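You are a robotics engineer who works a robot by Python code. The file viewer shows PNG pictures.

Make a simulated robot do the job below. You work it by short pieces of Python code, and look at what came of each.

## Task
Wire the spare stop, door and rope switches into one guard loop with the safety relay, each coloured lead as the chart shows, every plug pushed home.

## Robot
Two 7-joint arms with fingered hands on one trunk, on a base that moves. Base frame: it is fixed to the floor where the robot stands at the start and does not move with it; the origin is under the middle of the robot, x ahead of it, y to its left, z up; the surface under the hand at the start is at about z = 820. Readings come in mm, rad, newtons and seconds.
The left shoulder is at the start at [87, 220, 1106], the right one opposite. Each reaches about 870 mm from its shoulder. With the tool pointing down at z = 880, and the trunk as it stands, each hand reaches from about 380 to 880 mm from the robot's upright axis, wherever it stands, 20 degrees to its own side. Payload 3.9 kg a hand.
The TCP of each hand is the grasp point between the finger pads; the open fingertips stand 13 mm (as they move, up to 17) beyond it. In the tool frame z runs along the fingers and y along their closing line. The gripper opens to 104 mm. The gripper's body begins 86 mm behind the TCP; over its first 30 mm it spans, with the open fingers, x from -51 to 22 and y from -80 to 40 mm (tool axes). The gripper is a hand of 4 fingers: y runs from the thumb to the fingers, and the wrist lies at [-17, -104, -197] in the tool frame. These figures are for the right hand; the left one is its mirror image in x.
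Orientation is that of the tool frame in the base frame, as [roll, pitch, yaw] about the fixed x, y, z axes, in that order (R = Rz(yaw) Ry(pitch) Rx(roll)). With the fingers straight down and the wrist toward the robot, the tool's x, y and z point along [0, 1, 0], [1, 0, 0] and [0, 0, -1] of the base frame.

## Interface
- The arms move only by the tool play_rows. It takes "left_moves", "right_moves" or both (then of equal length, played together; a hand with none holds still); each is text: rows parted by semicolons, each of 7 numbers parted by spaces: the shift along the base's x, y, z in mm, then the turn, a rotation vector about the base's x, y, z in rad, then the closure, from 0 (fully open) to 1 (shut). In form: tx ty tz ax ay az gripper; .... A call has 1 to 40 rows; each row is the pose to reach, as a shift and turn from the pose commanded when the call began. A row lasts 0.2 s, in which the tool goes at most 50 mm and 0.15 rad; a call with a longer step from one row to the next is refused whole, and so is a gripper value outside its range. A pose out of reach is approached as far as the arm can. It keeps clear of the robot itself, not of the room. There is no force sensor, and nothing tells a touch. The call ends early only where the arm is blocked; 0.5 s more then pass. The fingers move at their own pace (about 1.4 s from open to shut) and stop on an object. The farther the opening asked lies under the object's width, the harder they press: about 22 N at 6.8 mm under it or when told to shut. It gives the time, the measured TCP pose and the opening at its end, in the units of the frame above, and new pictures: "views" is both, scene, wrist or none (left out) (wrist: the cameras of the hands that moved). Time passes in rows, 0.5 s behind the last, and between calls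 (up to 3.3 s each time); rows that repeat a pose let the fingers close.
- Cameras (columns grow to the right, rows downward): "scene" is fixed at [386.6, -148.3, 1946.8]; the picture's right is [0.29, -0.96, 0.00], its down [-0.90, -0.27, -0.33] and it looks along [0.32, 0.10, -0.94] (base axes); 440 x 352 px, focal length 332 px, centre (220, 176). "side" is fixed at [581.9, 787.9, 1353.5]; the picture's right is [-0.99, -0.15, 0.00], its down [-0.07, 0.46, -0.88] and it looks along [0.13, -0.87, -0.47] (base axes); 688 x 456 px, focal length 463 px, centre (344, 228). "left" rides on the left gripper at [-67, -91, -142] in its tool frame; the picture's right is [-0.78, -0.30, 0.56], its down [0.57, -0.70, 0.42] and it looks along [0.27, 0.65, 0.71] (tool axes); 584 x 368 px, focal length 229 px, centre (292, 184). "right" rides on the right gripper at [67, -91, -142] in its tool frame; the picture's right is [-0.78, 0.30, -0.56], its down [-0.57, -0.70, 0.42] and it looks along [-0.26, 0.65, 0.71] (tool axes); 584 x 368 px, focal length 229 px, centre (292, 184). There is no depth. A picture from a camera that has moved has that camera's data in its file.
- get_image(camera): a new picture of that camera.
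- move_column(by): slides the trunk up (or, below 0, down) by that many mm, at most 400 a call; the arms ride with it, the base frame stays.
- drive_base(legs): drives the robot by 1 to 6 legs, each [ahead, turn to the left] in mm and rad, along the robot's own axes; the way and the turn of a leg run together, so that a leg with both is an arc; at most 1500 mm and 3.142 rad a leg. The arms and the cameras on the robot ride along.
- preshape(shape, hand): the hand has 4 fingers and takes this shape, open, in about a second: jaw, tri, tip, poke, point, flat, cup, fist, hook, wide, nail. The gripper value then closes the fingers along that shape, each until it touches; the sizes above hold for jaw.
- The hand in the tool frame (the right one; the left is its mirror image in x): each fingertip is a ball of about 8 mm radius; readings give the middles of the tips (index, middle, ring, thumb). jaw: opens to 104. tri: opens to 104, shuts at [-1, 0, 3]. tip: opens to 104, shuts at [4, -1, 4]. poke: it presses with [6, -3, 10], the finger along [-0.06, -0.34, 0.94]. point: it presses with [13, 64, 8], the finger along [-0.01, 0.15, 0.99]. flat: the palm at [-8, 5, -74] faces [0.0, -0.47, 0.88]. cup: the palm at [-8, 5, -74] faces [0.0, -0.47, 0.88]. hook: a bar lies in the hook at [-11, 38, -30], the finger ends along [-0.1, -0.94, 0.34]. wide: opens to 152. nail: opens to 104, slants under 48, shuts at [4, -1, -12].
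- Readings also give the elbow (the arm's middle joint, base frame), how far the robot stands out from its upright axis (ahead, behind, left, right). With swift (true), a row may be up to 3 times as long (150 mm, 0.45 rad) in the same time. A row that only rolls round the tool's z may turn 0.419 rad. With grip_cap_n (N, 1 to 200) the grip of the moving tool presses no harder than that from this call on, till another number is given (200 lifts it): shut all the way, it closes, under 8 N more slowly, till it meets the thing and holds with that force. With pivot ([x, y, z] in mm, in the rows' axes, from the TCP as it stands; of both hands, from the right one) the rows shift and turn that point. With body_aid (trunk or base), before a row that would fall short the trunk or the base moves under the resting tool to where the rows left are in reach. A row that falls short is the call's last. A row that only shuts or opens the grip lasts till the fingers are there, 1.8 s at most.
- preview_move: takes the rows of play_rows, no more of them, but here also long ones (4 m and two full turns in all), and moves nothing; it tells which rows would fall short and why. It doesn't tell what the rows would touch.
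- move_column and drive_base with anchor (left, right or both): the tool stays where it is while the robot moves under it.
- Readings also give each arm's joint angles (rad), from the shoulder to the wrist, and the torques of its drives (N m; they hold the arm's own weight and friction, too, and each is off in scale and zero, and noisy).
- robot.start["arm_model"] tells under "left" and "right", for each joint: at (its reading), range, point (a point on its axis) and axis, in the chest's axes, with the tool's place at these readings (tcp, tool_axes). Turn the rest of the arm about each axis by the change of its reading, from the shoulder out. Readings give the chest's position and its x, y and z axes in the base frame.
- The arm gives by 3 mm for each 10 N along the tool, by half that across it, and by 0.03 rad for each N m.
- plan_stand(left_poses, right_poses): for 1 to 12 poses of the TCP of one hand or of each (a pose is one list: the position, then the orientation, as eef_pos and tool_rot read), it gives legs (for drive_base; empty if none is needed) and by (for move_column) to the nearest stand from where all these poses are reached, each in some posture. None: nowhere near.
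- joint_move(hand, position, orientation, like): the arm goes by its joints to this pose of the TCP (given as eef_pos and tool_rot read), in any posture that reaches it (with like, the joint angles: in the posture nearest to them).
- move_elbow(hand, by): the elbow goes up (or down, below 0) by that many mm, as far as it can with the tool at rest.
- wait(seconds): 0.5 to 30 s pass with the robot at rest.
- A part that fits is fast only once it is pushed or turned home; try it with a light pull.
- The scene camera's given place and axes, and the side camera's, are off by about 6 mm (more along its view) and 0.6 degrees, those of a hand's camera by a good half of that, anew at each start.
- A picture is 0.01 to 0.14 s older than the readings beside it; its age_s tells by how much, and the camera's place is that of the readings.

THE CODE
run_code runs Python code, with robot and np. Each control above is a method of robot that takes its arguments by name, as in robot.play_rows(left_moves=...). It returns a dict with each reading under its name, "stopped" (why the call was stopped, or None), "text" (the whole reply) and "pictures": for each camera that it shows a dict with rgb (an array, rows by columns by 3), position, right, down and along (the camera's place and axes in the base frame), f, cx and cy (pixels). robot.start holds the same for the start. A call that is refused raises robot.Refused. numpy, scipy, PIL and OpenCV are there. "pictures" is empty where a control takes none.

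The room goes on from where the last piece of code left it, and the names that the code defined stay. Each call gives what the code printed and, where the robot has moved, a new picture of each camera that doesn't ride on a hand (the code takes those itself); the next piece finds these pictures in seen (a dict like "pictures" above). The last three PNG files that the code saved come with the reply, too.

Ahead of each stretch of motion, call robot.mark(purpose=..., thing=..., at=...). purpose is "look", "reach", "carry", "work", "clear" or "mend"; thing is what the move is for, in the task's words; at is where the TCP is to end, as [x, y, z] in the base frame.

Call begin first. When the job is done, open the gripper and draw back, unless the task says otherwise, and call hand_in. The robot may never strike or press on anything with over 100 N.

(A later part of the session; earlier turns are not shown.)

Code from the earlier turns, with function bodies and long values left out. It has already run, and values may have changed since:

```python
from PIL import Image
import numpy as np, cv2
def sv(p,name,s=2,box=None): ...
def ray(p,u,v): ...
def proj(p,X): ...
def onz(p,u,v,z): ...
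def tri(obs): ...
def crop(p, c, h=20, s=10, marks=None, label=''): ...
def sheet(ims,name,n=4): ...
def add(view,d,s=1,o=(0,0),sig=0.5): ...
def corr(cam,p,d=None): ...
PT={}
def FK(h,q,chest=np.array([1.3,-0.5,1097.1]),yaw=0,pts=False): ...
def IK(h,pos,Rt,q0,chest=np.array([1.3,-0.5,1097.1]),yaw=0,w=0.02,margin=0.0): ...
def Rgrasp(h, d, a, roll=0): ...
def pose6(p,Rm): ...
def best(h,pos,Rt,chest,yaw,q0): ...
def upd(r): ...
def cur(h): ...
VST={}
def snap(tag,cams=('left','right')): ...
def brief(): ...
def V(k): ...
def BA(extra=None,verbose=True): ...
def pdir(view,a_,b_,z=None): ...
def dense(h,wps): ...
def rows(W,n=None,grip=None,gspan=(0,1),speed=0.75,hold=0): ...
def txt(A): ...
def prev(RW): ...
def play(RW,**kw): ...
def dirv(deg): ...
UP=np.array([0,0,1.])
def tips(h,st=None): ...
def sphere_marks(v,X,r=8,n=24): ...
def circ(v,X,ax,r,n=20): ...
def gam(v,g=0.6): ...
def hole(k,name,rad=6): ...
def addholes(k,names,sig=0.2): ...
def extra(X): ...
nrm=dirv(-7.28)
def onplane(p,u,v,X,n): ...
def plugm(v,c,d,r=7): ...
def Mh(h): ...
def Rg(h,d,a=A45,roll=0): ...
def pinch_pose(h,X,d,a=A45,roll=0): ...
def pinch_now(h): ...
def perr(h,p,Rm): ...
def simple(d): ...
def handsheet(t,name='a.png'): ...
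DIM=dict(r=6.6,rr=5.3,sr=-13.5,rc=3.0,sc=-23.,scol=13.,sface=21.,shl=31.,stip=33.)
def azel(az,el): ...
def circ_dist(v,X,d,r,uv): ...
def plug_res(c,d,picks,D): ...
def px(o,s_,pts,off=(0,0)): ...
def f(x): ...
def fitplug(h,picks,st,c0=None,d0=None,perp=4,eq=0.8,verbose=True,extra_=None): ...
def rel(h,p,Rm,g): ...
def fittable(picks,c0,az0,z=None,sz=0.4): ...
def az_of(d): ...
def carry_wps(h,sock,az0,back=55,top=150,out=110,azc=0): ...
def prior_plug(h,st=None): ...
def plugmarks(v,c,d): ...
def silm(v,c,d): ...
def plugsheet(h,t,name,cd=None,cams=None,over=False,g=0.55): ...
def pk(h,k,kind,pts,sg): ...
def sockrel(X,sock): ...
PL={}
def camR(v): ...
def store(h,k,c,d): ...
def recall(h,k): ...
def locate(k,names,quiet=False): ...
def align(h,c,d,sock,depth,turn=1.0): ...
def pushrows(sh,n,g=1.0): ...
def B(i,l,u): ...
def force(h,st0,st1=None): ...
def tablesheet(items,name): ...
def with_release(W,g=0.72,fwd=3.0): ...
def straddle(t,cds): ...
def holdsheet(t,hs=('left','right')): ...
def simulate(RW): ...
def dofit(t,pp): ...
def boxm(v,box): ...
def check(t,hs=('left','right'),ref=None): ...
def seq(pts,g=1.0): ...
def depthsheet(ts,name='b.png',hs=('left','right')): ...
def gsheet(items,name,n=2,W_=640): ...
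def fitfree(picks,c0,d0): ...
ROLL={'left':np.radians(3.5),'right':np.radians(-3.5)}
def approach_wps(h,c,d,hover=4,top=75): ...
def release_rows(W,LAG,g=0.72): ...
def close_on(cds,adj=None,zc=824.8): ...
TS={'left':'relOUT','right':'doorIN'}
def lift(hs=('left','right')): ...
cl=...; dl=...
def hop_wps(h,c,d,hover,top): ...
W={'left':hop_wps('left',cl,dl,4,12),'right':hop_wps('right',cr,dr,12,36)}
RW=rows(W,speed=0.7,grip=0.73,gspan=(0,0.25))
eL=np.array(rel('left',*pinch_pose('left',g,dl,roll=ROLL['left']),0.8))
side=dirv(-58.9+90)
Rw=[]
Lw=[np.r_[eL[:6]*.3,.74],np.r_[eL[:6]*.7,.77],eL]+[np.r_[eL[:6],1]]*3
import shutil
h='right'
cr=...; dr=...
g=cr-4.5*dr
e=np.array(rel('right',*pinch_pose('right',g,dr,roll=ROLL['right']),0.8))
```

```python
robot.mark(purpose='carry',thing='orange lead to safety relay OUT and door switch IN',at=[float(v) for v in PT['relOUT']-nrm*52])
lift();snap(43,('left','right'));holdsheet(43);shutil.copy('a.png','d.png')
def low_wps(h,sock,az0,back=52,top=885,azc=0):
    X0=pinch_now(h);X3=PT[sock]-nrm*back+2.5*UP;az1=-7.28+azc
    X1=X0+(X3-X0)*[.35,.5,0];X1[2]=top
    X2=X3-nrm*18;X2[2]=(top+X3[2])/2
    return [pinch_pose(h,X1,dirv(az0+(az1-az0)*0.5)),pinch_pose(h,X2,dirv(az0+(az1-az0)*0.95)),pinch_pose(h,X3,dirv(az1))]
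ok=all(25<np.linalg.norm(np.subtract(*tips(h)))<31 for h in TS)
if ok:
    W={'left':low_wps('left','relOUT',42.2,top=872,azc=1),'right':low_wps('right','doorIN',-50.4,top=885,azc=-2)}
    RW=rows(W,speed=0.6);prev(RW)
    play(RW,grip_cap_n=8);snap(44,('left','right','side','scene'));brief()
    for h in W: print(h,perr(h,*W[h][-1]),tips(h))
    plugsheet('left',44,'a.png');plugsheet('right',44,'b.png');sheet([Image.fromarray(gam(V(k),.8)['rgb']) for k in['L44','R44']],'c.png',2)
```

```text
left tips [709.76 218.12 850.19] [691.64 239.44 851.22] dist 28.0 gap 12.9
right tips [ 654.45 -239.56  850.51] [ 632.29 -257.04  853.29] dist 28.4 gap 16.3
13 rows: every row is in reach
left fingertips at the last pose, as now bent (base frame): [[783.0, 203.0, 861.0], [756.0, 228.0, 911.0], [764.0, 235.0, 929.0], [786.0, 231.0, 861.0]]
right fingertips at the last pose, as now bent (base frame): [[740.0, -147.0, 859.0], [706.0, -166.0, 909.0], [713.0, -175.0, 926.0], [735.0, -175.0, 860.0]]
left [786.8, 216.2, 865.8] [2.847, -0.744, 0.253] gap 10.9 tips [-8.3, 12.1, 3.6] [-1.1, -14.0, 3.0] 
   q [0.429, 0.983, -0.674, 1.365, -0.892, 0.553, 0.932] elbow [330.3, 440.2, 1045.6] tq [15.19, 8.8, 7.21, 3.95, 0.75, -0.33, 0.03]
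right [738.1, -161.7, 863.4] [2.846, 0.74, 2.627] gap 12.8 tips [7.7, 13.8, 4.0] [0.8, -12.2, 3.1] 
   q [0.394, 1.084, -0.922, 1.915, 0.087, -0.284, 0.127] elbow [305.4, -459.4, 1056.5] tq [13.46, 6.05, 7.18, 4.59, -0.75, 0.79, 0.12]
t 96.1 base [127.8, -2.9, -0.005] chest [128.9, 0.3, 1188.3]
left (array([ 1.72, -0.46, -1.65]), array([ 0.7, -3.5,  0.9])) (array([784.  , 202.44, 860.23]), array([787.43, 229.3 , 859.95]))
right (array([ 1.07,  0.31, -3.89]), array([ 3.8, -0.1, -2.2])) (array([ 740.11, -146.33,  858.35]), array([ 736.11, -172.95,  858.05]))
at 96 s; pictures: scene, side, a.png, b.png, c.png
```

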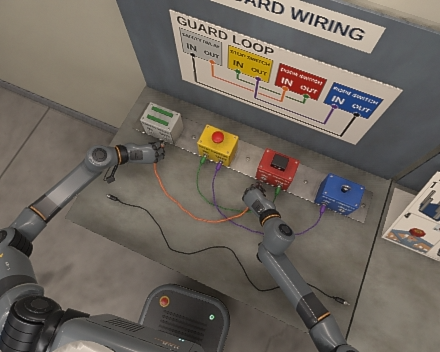

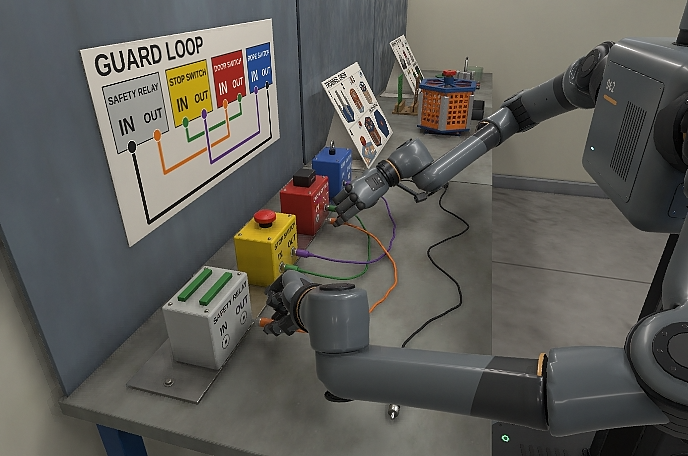

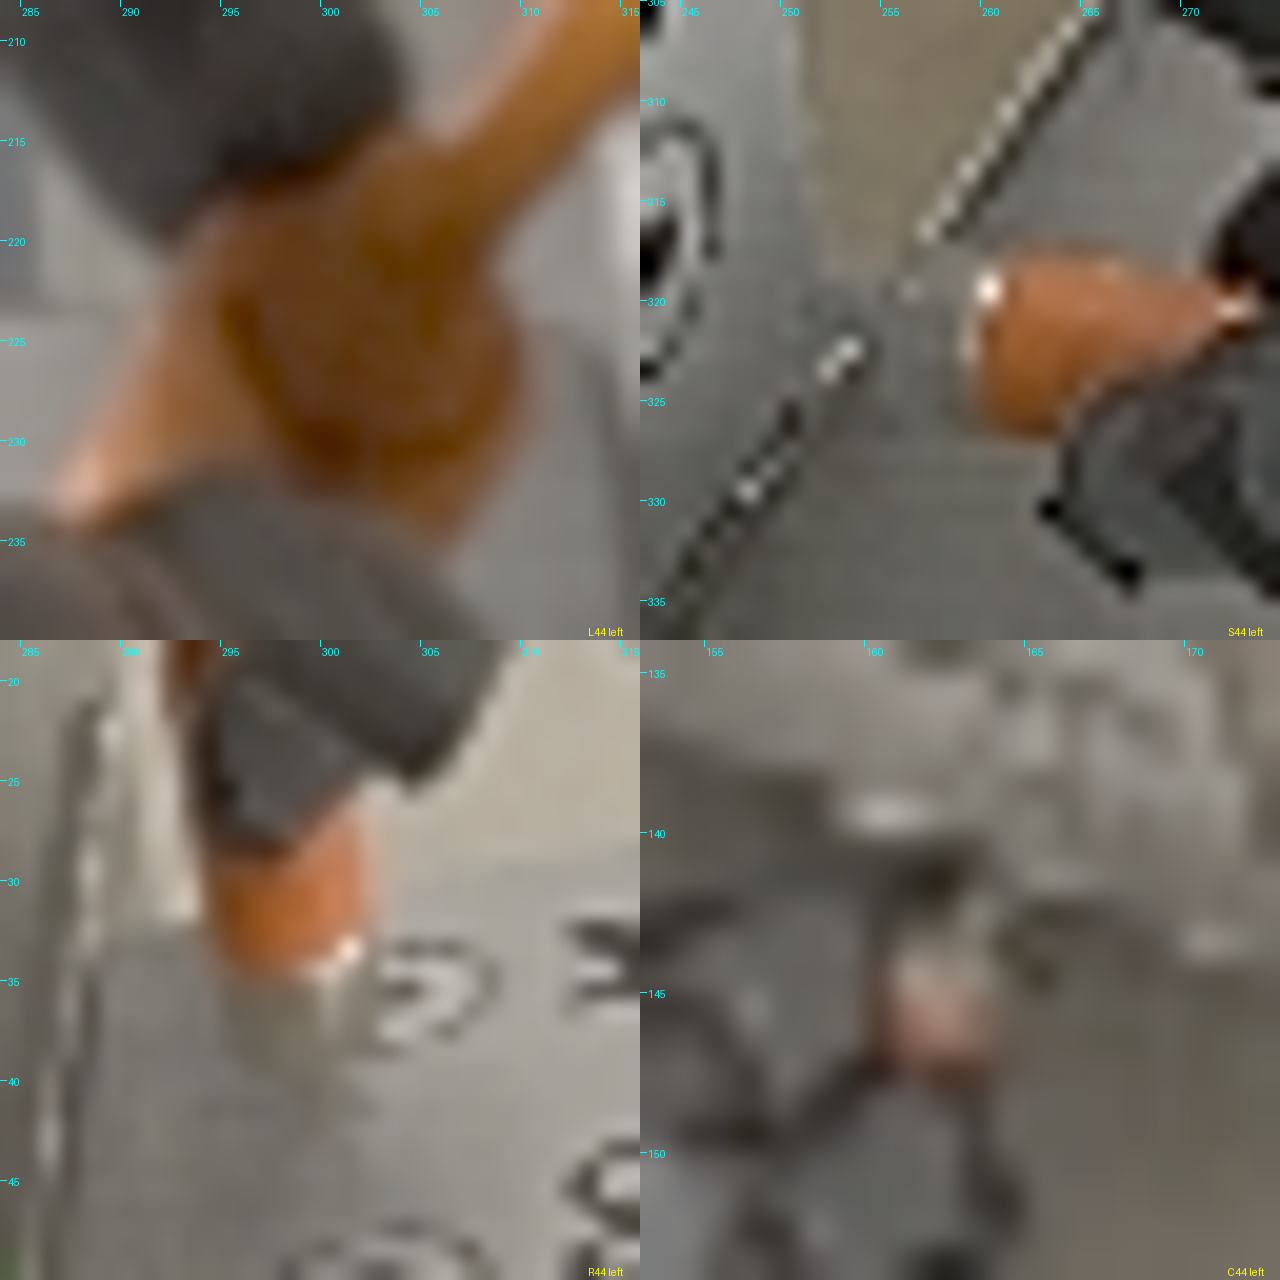

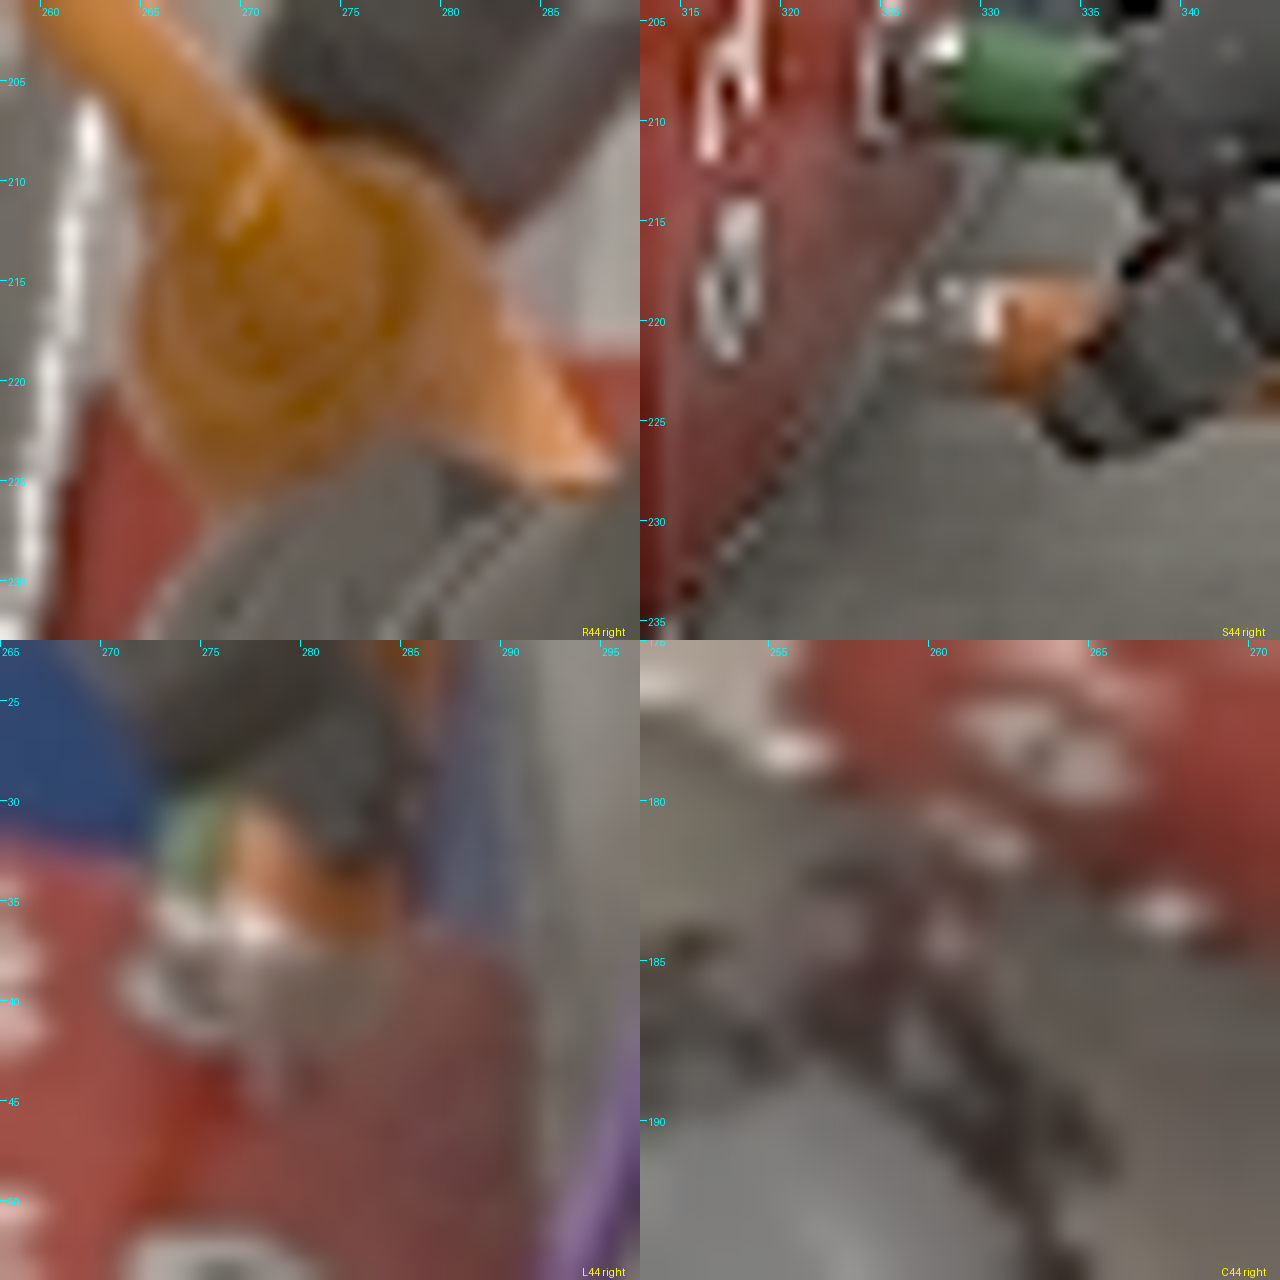

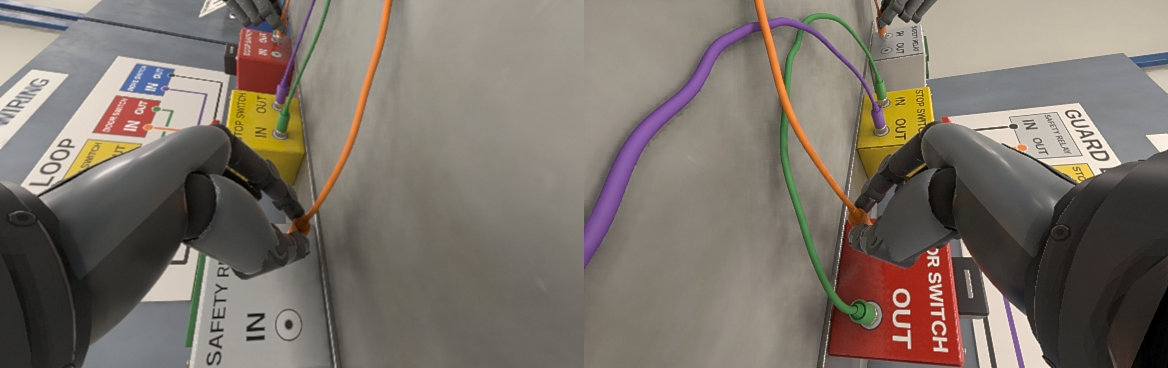

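```python
import inspect
VIS={'left':['relIN','doorIN'],'right':['relOUT']}
for h in('left','right'): locate(h[0].upper()+'44',VIS[h])
pL=[pk('left','L44','ring',[(235,310),(270,390),(325,445),(420,450),(485,395)],0.5),
    pk('left','L44','sil',[(175,290),(120,380),(70,470),(535,410),(495,480),(455,555)],0.5),
    pk('left','S44','sil',[(1050,248),(1030,443)],0.4),pk('left','S44','col',[(975,345)],0.7),
    pk('left','R44','sil',[(200,870),(212,950),(375,860),(380,930)],0.4),pk('left','R44','col',[(260,980),(310,972)],0.6),pk('left','R44','stip',[(325,1125)],1.0)]
pR=[pk('right','R44','ring',[(405,260),(385,335),(320,400),(240,420),(165,380),(150,300),(375,190)],0.5),
    pk('right','R44','sil',[(125,400),(170,460),(210,515),(495,275),(545,355),(595,435)],0.5),
    pk('right','S44','sil',[(1050,272),(1020,405)],0.4),pk('right','S44','stip',[(860,325)],1.0),
    pk('right','L44','sil',[(225,850),(400,890),(395,990)],0.4),pk('right','L44','col',[(300,945),(345,955)],0.6),pk('right','L44','stip',[(272,1115)],0.8)]
dofit(44,{'left':pL,'right':pR})
plugsheet('left',44,'a.png',PL['left'],over=True);plugsheet('right',44,'b.png',PL['right'],over=True)
```

```text
L44 relIN [-1.4  2. ] 106;  L44 doorIN [-0.6  0.2] 13; -> [ 0.7 -0.8  0.5  1.7  1.2 -0.7]
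  R44 relOUT [-0.3  1.1] 21; -> [0. 0. 0. 0. 0. 0.]
left c [793.64 213.15 856.47] az,el [-6.88  1.87] +- [1.91 1.05] tip [825.   209.37 857.5 ] +- [0.81 1.32 0.67]
   pinch at s -8.1 off axis [0.08 1.75 3.88] cost 4.7 / 25 perp -0.4 res [-0.2 -0.6  0.6  0.2 -0.3 -0.4  0.4  0.8 -0.7 -0.1  0.8  0.3  1.1 -1.1  0.2  0.7  0.8 -0.   0.7  0.7  0.5  1.  -1.1 -0.1 -1. ]
  tip rel socket (in, left, up) [-11.48  -1.06  -1.98] rear [-56.06  -1.37  -3.43]
right c [ 741.5  -161.21  856.65] az,el [-5.69  2.75] +- [1.6 1. ] tip [ 772.91 -164.34  858.17] +- [0.56 1.16 0.67]
   pinch at s -3.5 off axis [0.04 1.23 1.71] cost 4.2 / 27 perp 2.9 res [-0.3 -0.4 -0.   0.5  0.5 -0.5  0.1 -0.5 -0.1  0.3  0.2  0.1  0.1  0.8  0.5 -0.3 -0.7  1.5  0.   1.8  0.2  0.3 -0.1  1.1  0.8  0.5  0.1]
  tip rel socket (in, left, up) [-15.68   1.78  -1.11] rear [-60.21   0.54  -3.25]
at 96 s; pictures: a.png, b.png
```

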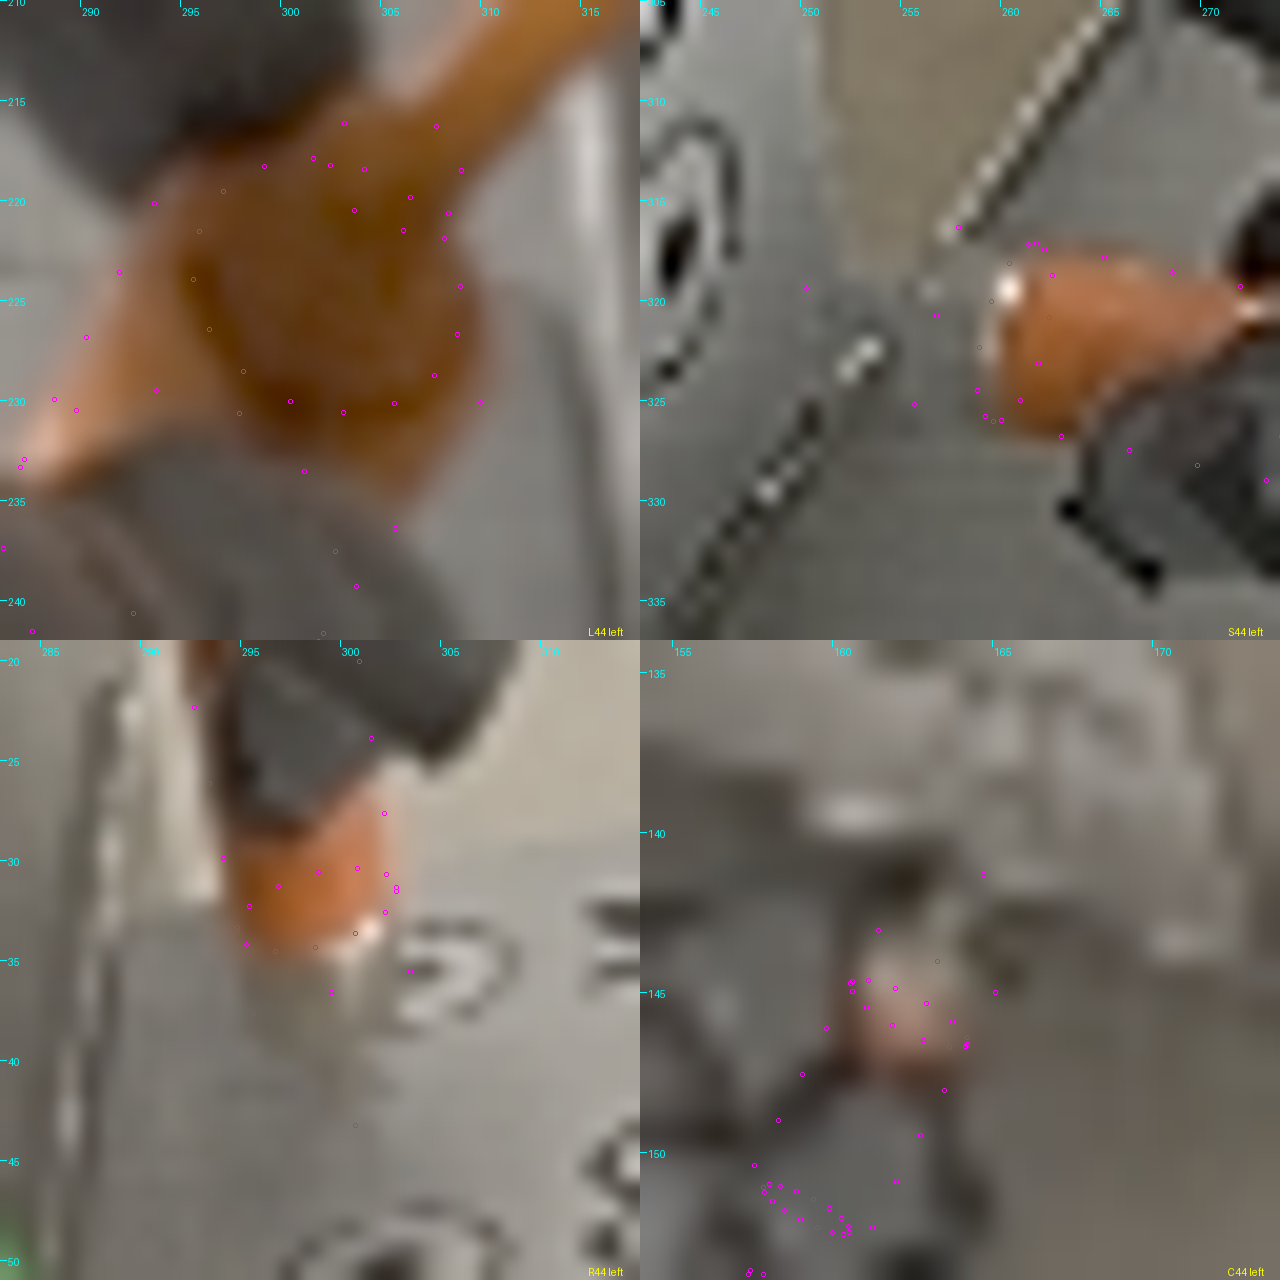

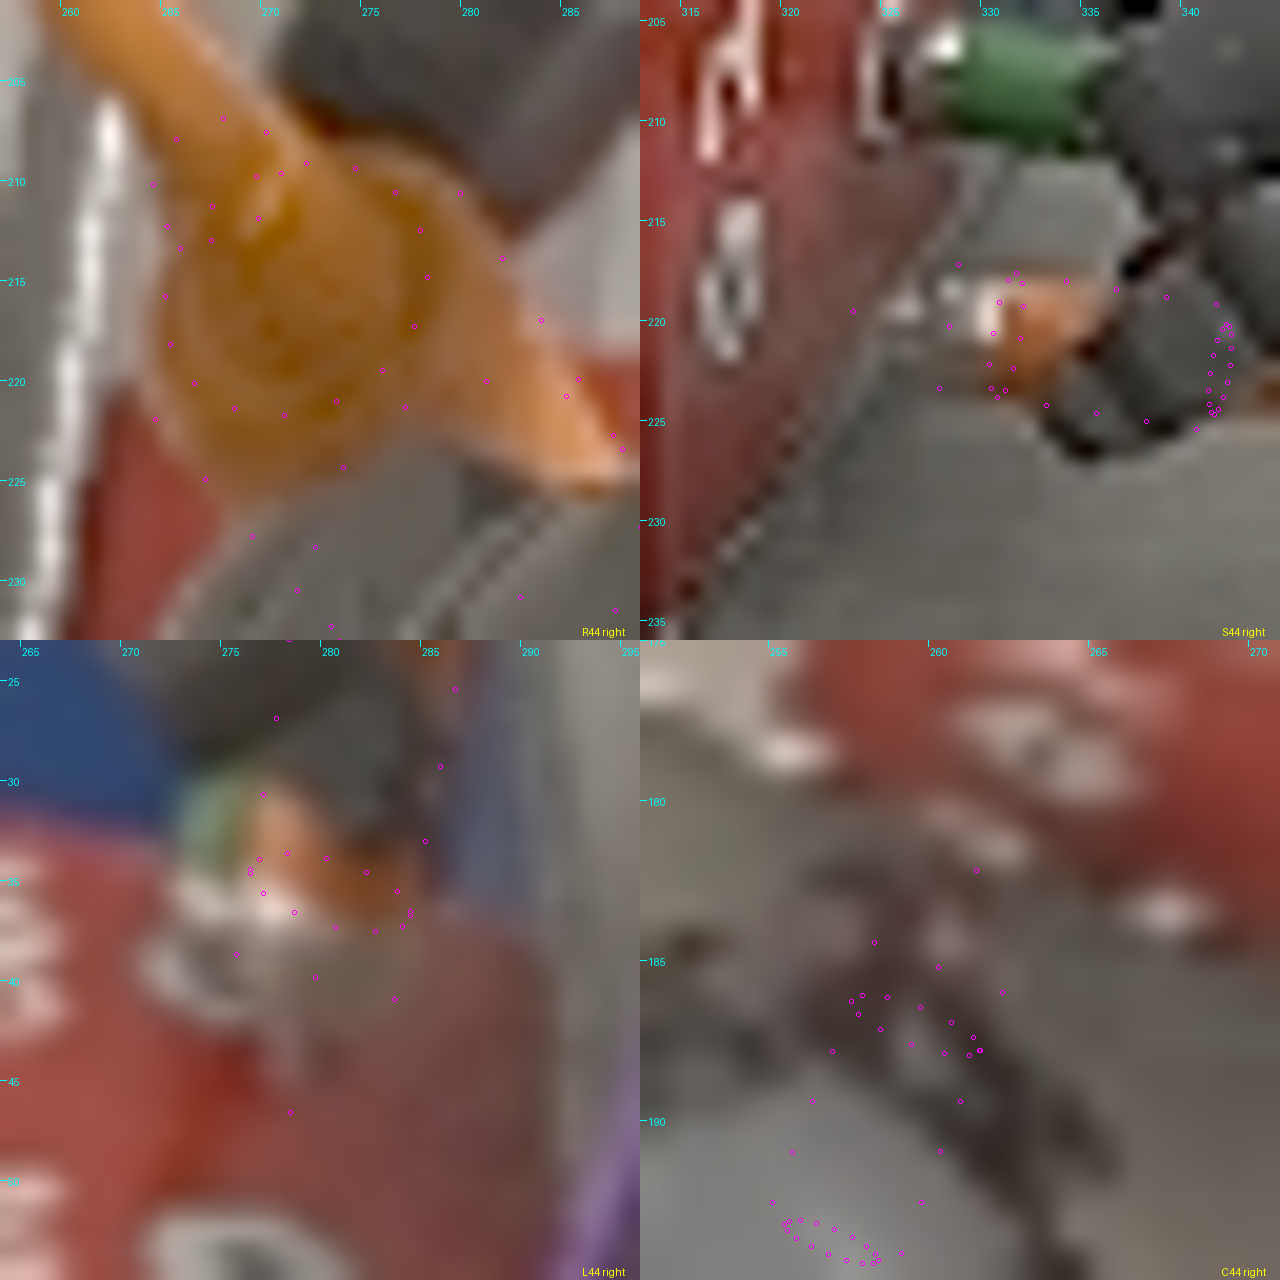

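```python
W={h:[align(h,*PL[h],TS[h],-3.0)] for h in('left','right')}
RW=rows(W,n=4)
print({h:RW[h][-1].round(3) for h in RW})
robot.mark(purpose='carry',thing='orange lead plugs to relay OUT and door IN',at=[float(x) for x in W['left'][0][0]])
r=play(RW);print(r['stopped'])
check(45)
```

```text
{'left': array([ 8.88,  0.21,  3.24,  0.  ,  0.03, -0.01,  1.  ]), 'right': array([12.73, -2.45,  2.78,  0.01,  0.05, -0.03,  1.  ])}
None
  L45 relIN [-2.1  0.8] 77;  L45 doorIN [-0.3 -0.4] 7; -> [ 1.1 -0.3  0.2  0.7  1.7 -1. ]
  R45 relOUT [0.1 1.1] 17; -> [0. 0. 0. 0. 0. 0.]
left tip rel [-1.95  1.24  0.82] rear [-46.55   1.13   0.81] gap 10.9 [-8.3, 12.1, 3.6] [-1.1, -14.0, 3.0] F 
right tip rel [-1.99  0.74  1.29] rear [-46.59   0.63   1.21] gap 12.3 [7.7, 13.8, 4.0] [0.8, -12.2, 3.1] F
at 97 s; pictures: scene, side, a.png
```

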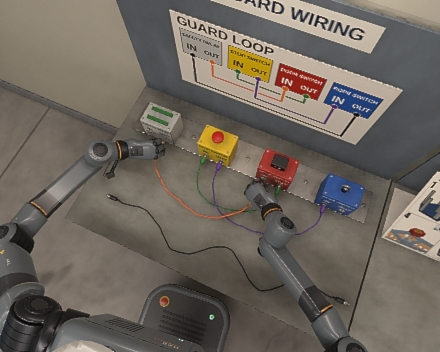

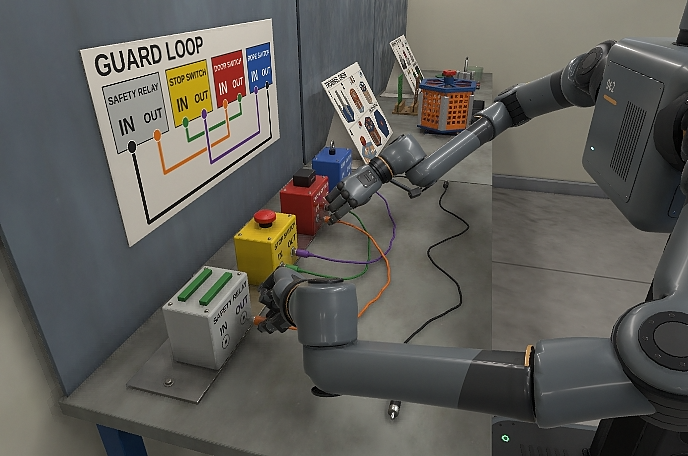

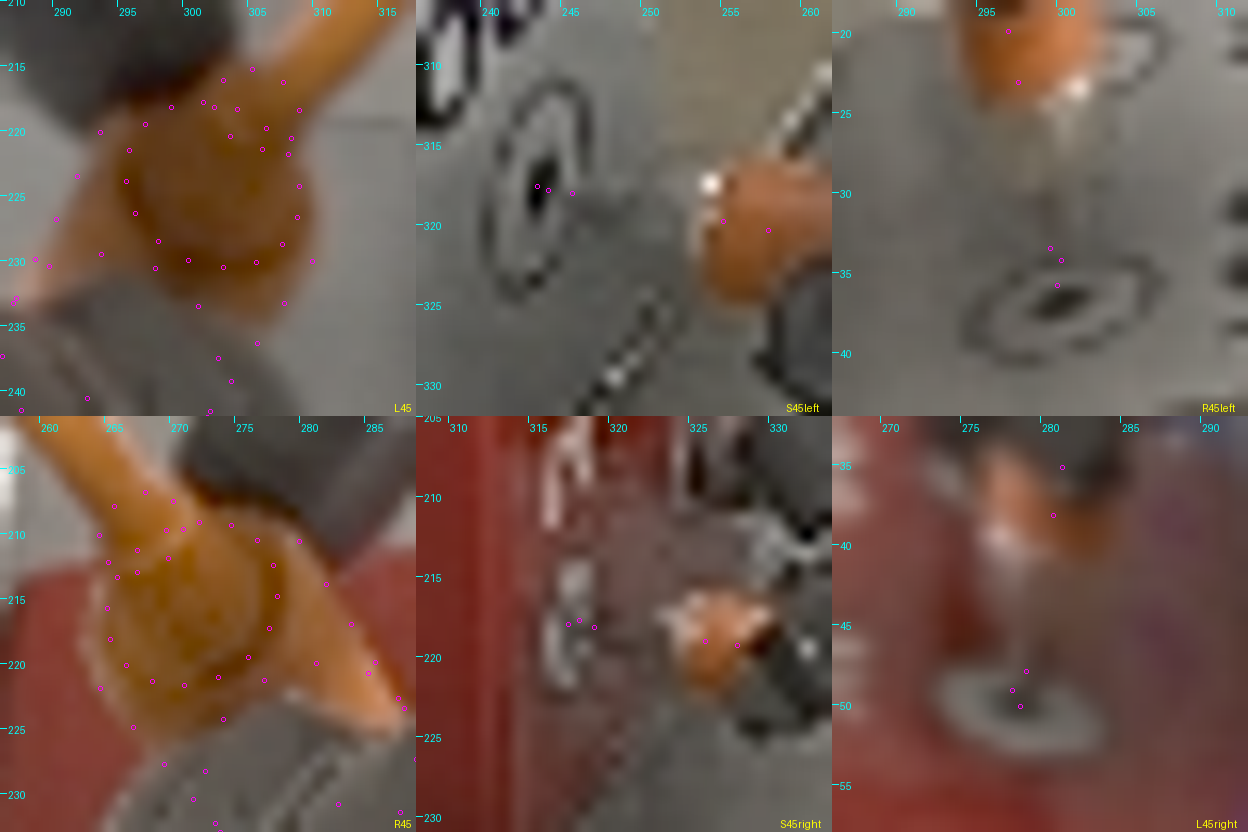

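```python
robot.mark(purpose='work',thing='orange plugs: enter relay OUT and door IN',at=[float(x) for x in cur('left')[0]+8*nrm])
RW={'left':seq([(0.5,-1.0,-0.8),(2.5,-1.1,-0.9),(5,-1.1,-0.9),(7.5,-1.1,-0.9)]),'right':seq([(0.5,-0.7,-1.2),(2.5,-0.7,-1.3),(5,-0.7,-1.3),(7.5,-0.7,-1.3)])}
r=play(RW);print(r['stopped'])
check(46,ref='L45')
```

```text
None
  L46 relIN [0.1 3.1] 71;  L46 doorIN [ 0.2 -1.1] 5; -> [-0.  -1.2  0.7  2.5 -0.1 -0. ]
  R46 relOUT [ 0.1 -0.1] 6; -> [0. 0. 0. 0. 0. 0.]
left tip rel [2.89 0.06 1.34] rear [-41.71   0.1    1.26] gap 9.3 [-7.3, 11.0, 4.0] [0.0, -13.7, 3.0] F [ 2.1  0.2 -0.1]
right tip rel [ 3.64  0.65 -0.26] rear [-40.96   0.46  -0.21] gap 11.1 [7.0, 13.0, 4.2] [0.3, -12.0, 3.6] F [ 0.4 -1.4  1.2]
at 99 s; pictures: scene, side, a.png
```

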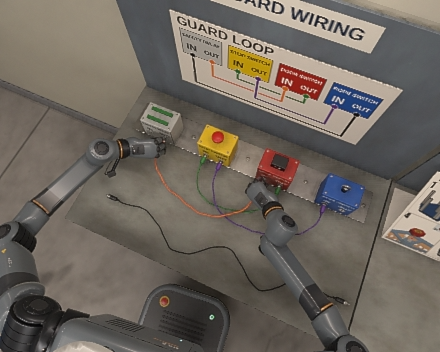

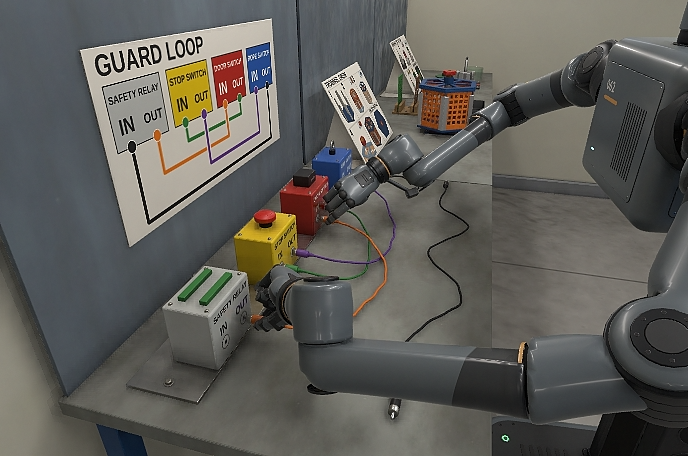

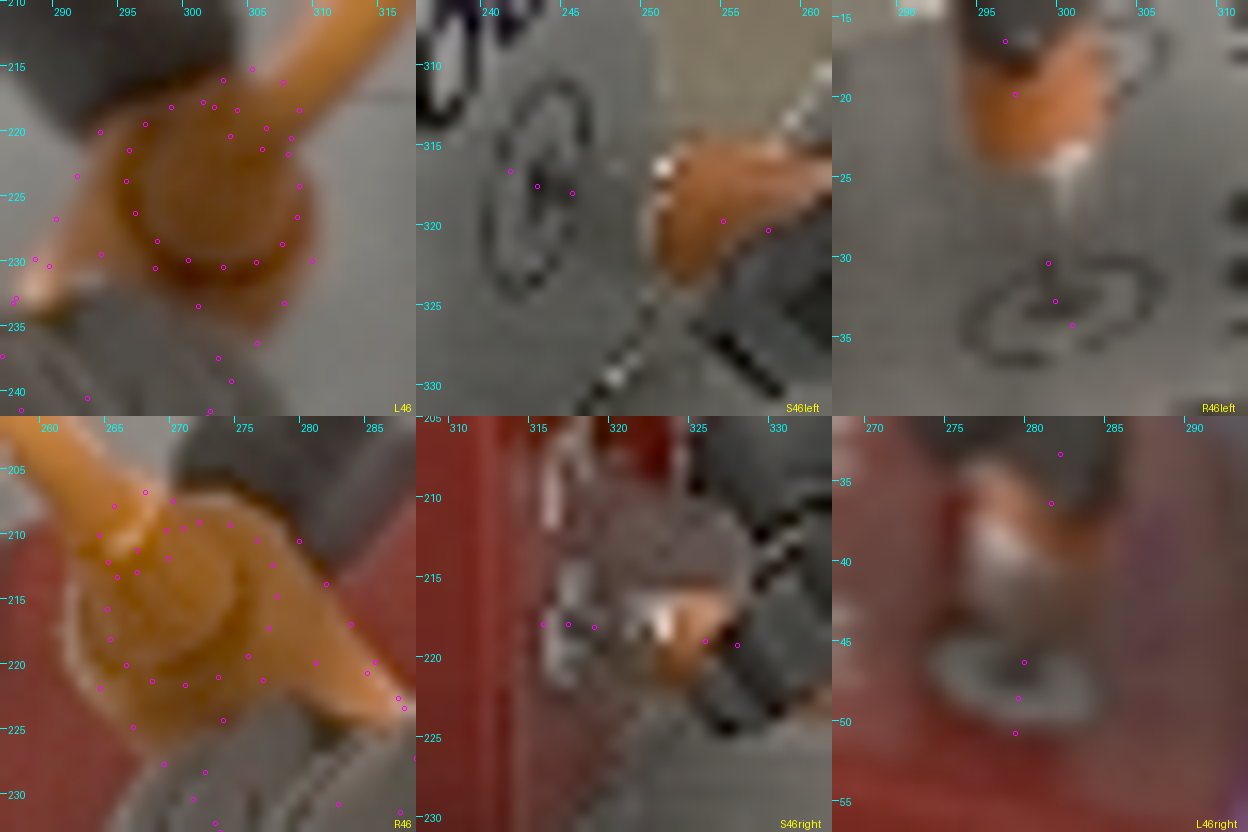

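```python
plugsheet('left',46,'a.png',PL['left']);plugsheet('right',46,'b.png',PL['right'])
print(cur('left')[0],cur('right')[0],VST['L45']['left_eef_pos'] if 'left_eef_pos' in VST['L45'] else list(VST['L45'].keys()))
```

```text
[800.7 215.3 869.2] [ 757.4 -167.6  865.6] [794.8, 217.2, 871.3]
at 99 s; pictures: a.png, b.png
```

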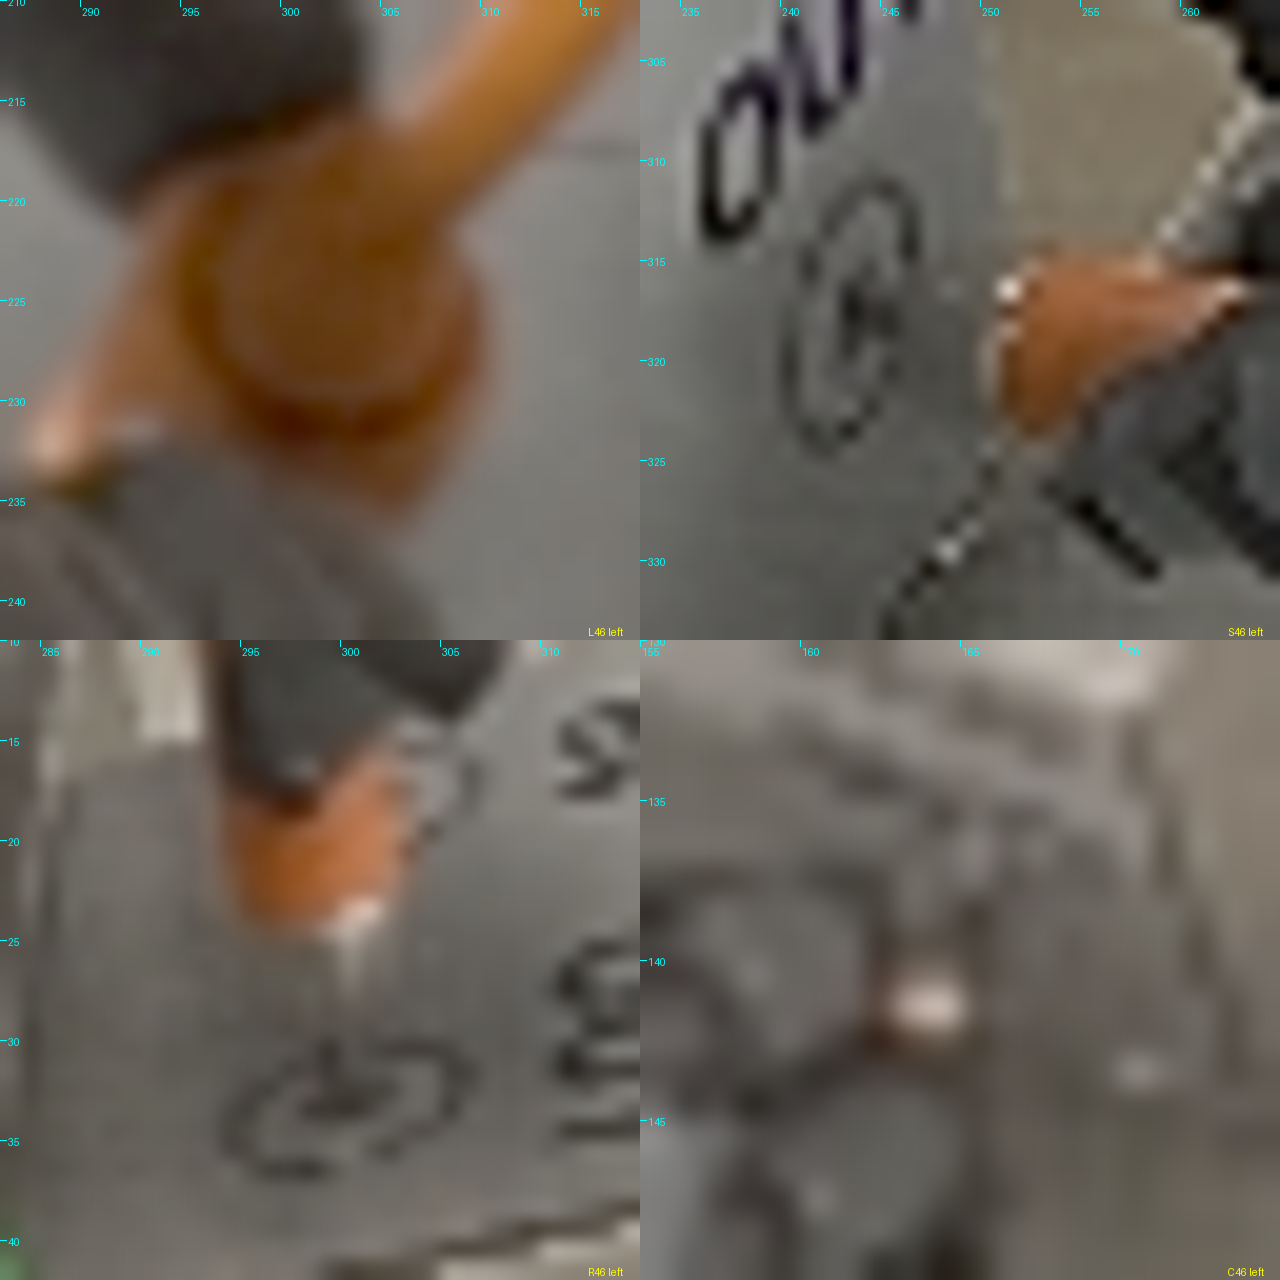

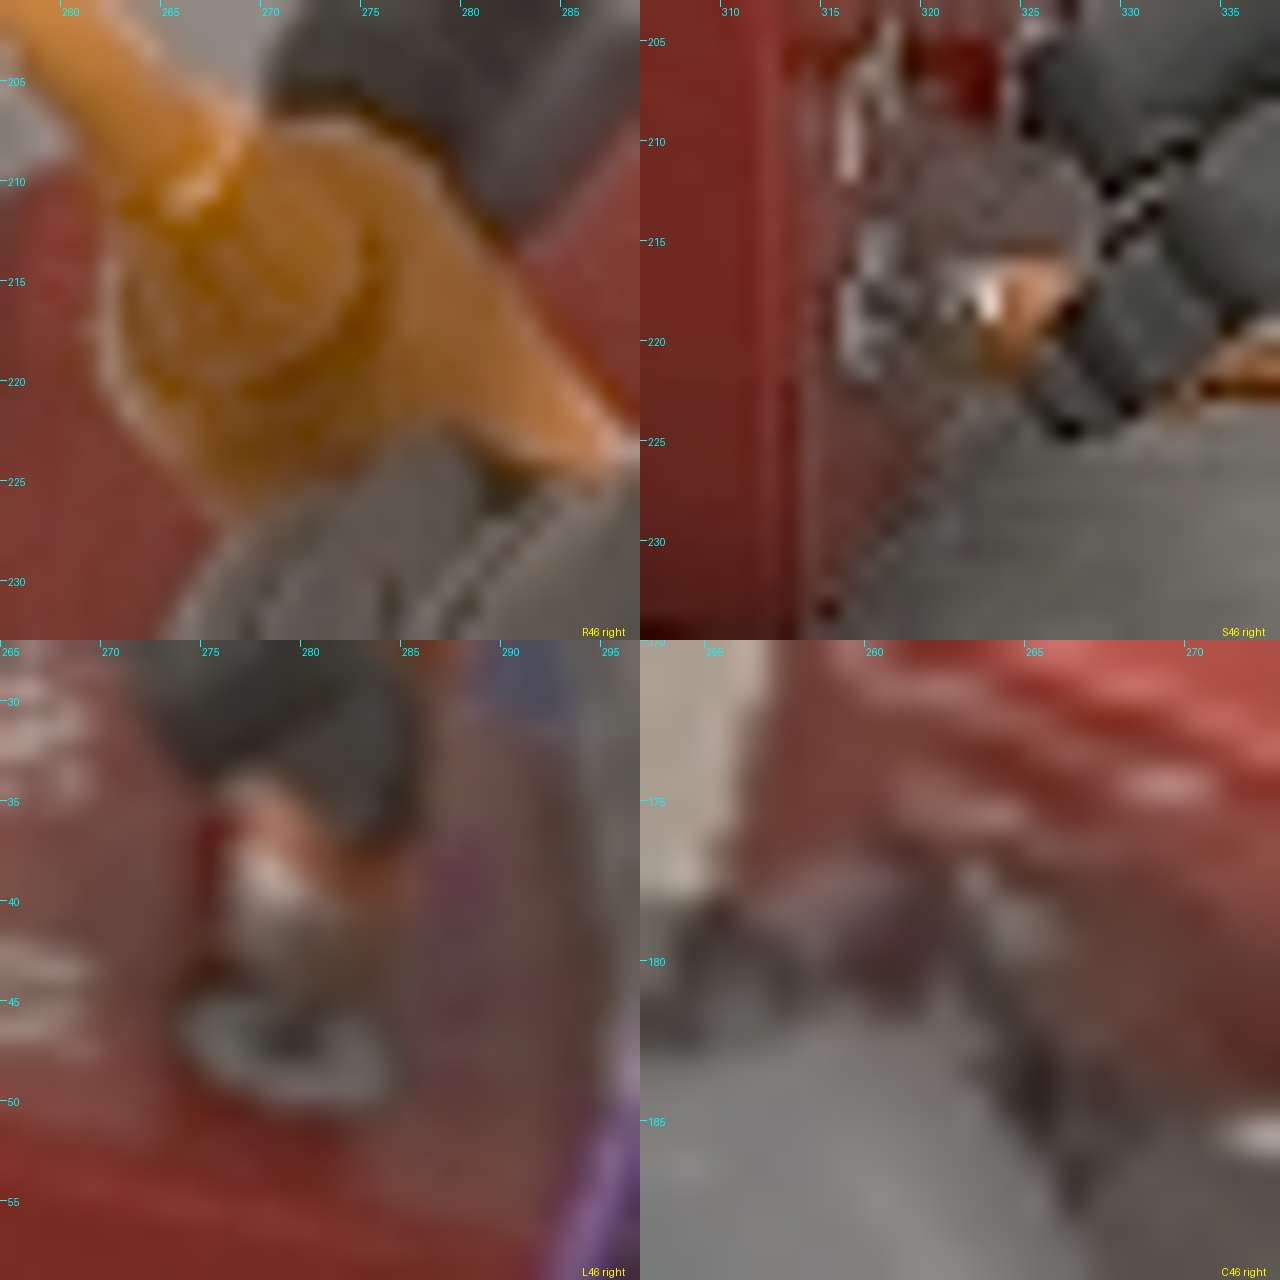

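```python
pL=[pk('left','L46','ring',[(225,310),(260,390),(325,443),(420,450),(487,385),(485,300)],0.5),
    pk('left','L46','sil',[(165,285),(110,360),(75,420),(535,410),(500,470),(455,550)],0.5),
    pk('left','S46','sil',[(1080,243),(1160,255),(1035,440)],0.4),pk('left','S46','col',[(998,345)],0.7),
    pk('left','R46','sil',[(237,800),(245,880),(418,790),(415,850)],0.4),pk('left','R46','col',[(285,937),(335,928)],0.6)]
pR=[pk('right','R46','ring',[(395,260),(375,345),(310,405),(220,420),(140,385),(108,300),(365,190)],0.5),
    pk('right','R46','sil',[(115,410),(170,470),(215,520),(500,265),(550,345),(600,420)],0.5),
    pk('right','S46','sil',[(1030,258),(1010,392)],0.4),pk('right','S46','col',[(978,330)],0.7),
    pk('right','L46','sil',[(228,850),(410,870)],0.4),pk('right','L46','col',[(310,890),(360,905)],0.6)]
dofit(46,{'left':pL,'right':pR})
plugsheet('left',46,'a.png',PL['left'],over=True);plugsheet('right',46,'b.png',PL['right'],over=True)
```

```text
left c [808.21 215.06 861.02] az,el [-5.03  6.41] +- [2.05 1.34] tip [839.49 212.3  864.55] +- [0.72 1.45 0.87]
   pinch at s -7.5 off axis [-0.44 -0.16  3.8 ] cost 11.0 / 25 perp -2.6 res [ 0.6  0.1  0.1 -0.3 -0.   0.7 -0.8 -0.6 -1.3 -1.1  0.1  1.9  2.4  3.4 -0.2 -1.3 -1.7  0.3  2.1 -0.3  0.6  0.6  0.1 -0.4 -0.9]
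  tip rel socket (in, left, up) [2.52 3.68 5.07] rear [-41.77   1.95   0.09]
right c [ 762.5  -164.24  858.54] az,el [-9.53  6.02] +- [2.26 1.65] tip [ 793.49 -169.44  861.85] +- [0.68 1.54 1.09]
   pinch at s -4.2 off axis [-0.67 -2.5   2.37] cost 8.9 / 23 perp 0.1 res [ 0.2  0.4  0.2 -0.1  1.8  3.8  0.9 -0.3  0.   0.3  1.3  0.2 -0.7 -0.   1.3 -0.8  2.2 -0.3 -0.5  0.3 -1.7  0.  -0. ]
  tip rel socket (in, left, up) [ 5.38 -0.67  2.57] rear [-38.94   1.07  -2.1 ]
at 99 s; pictures: a.png, b.png
```

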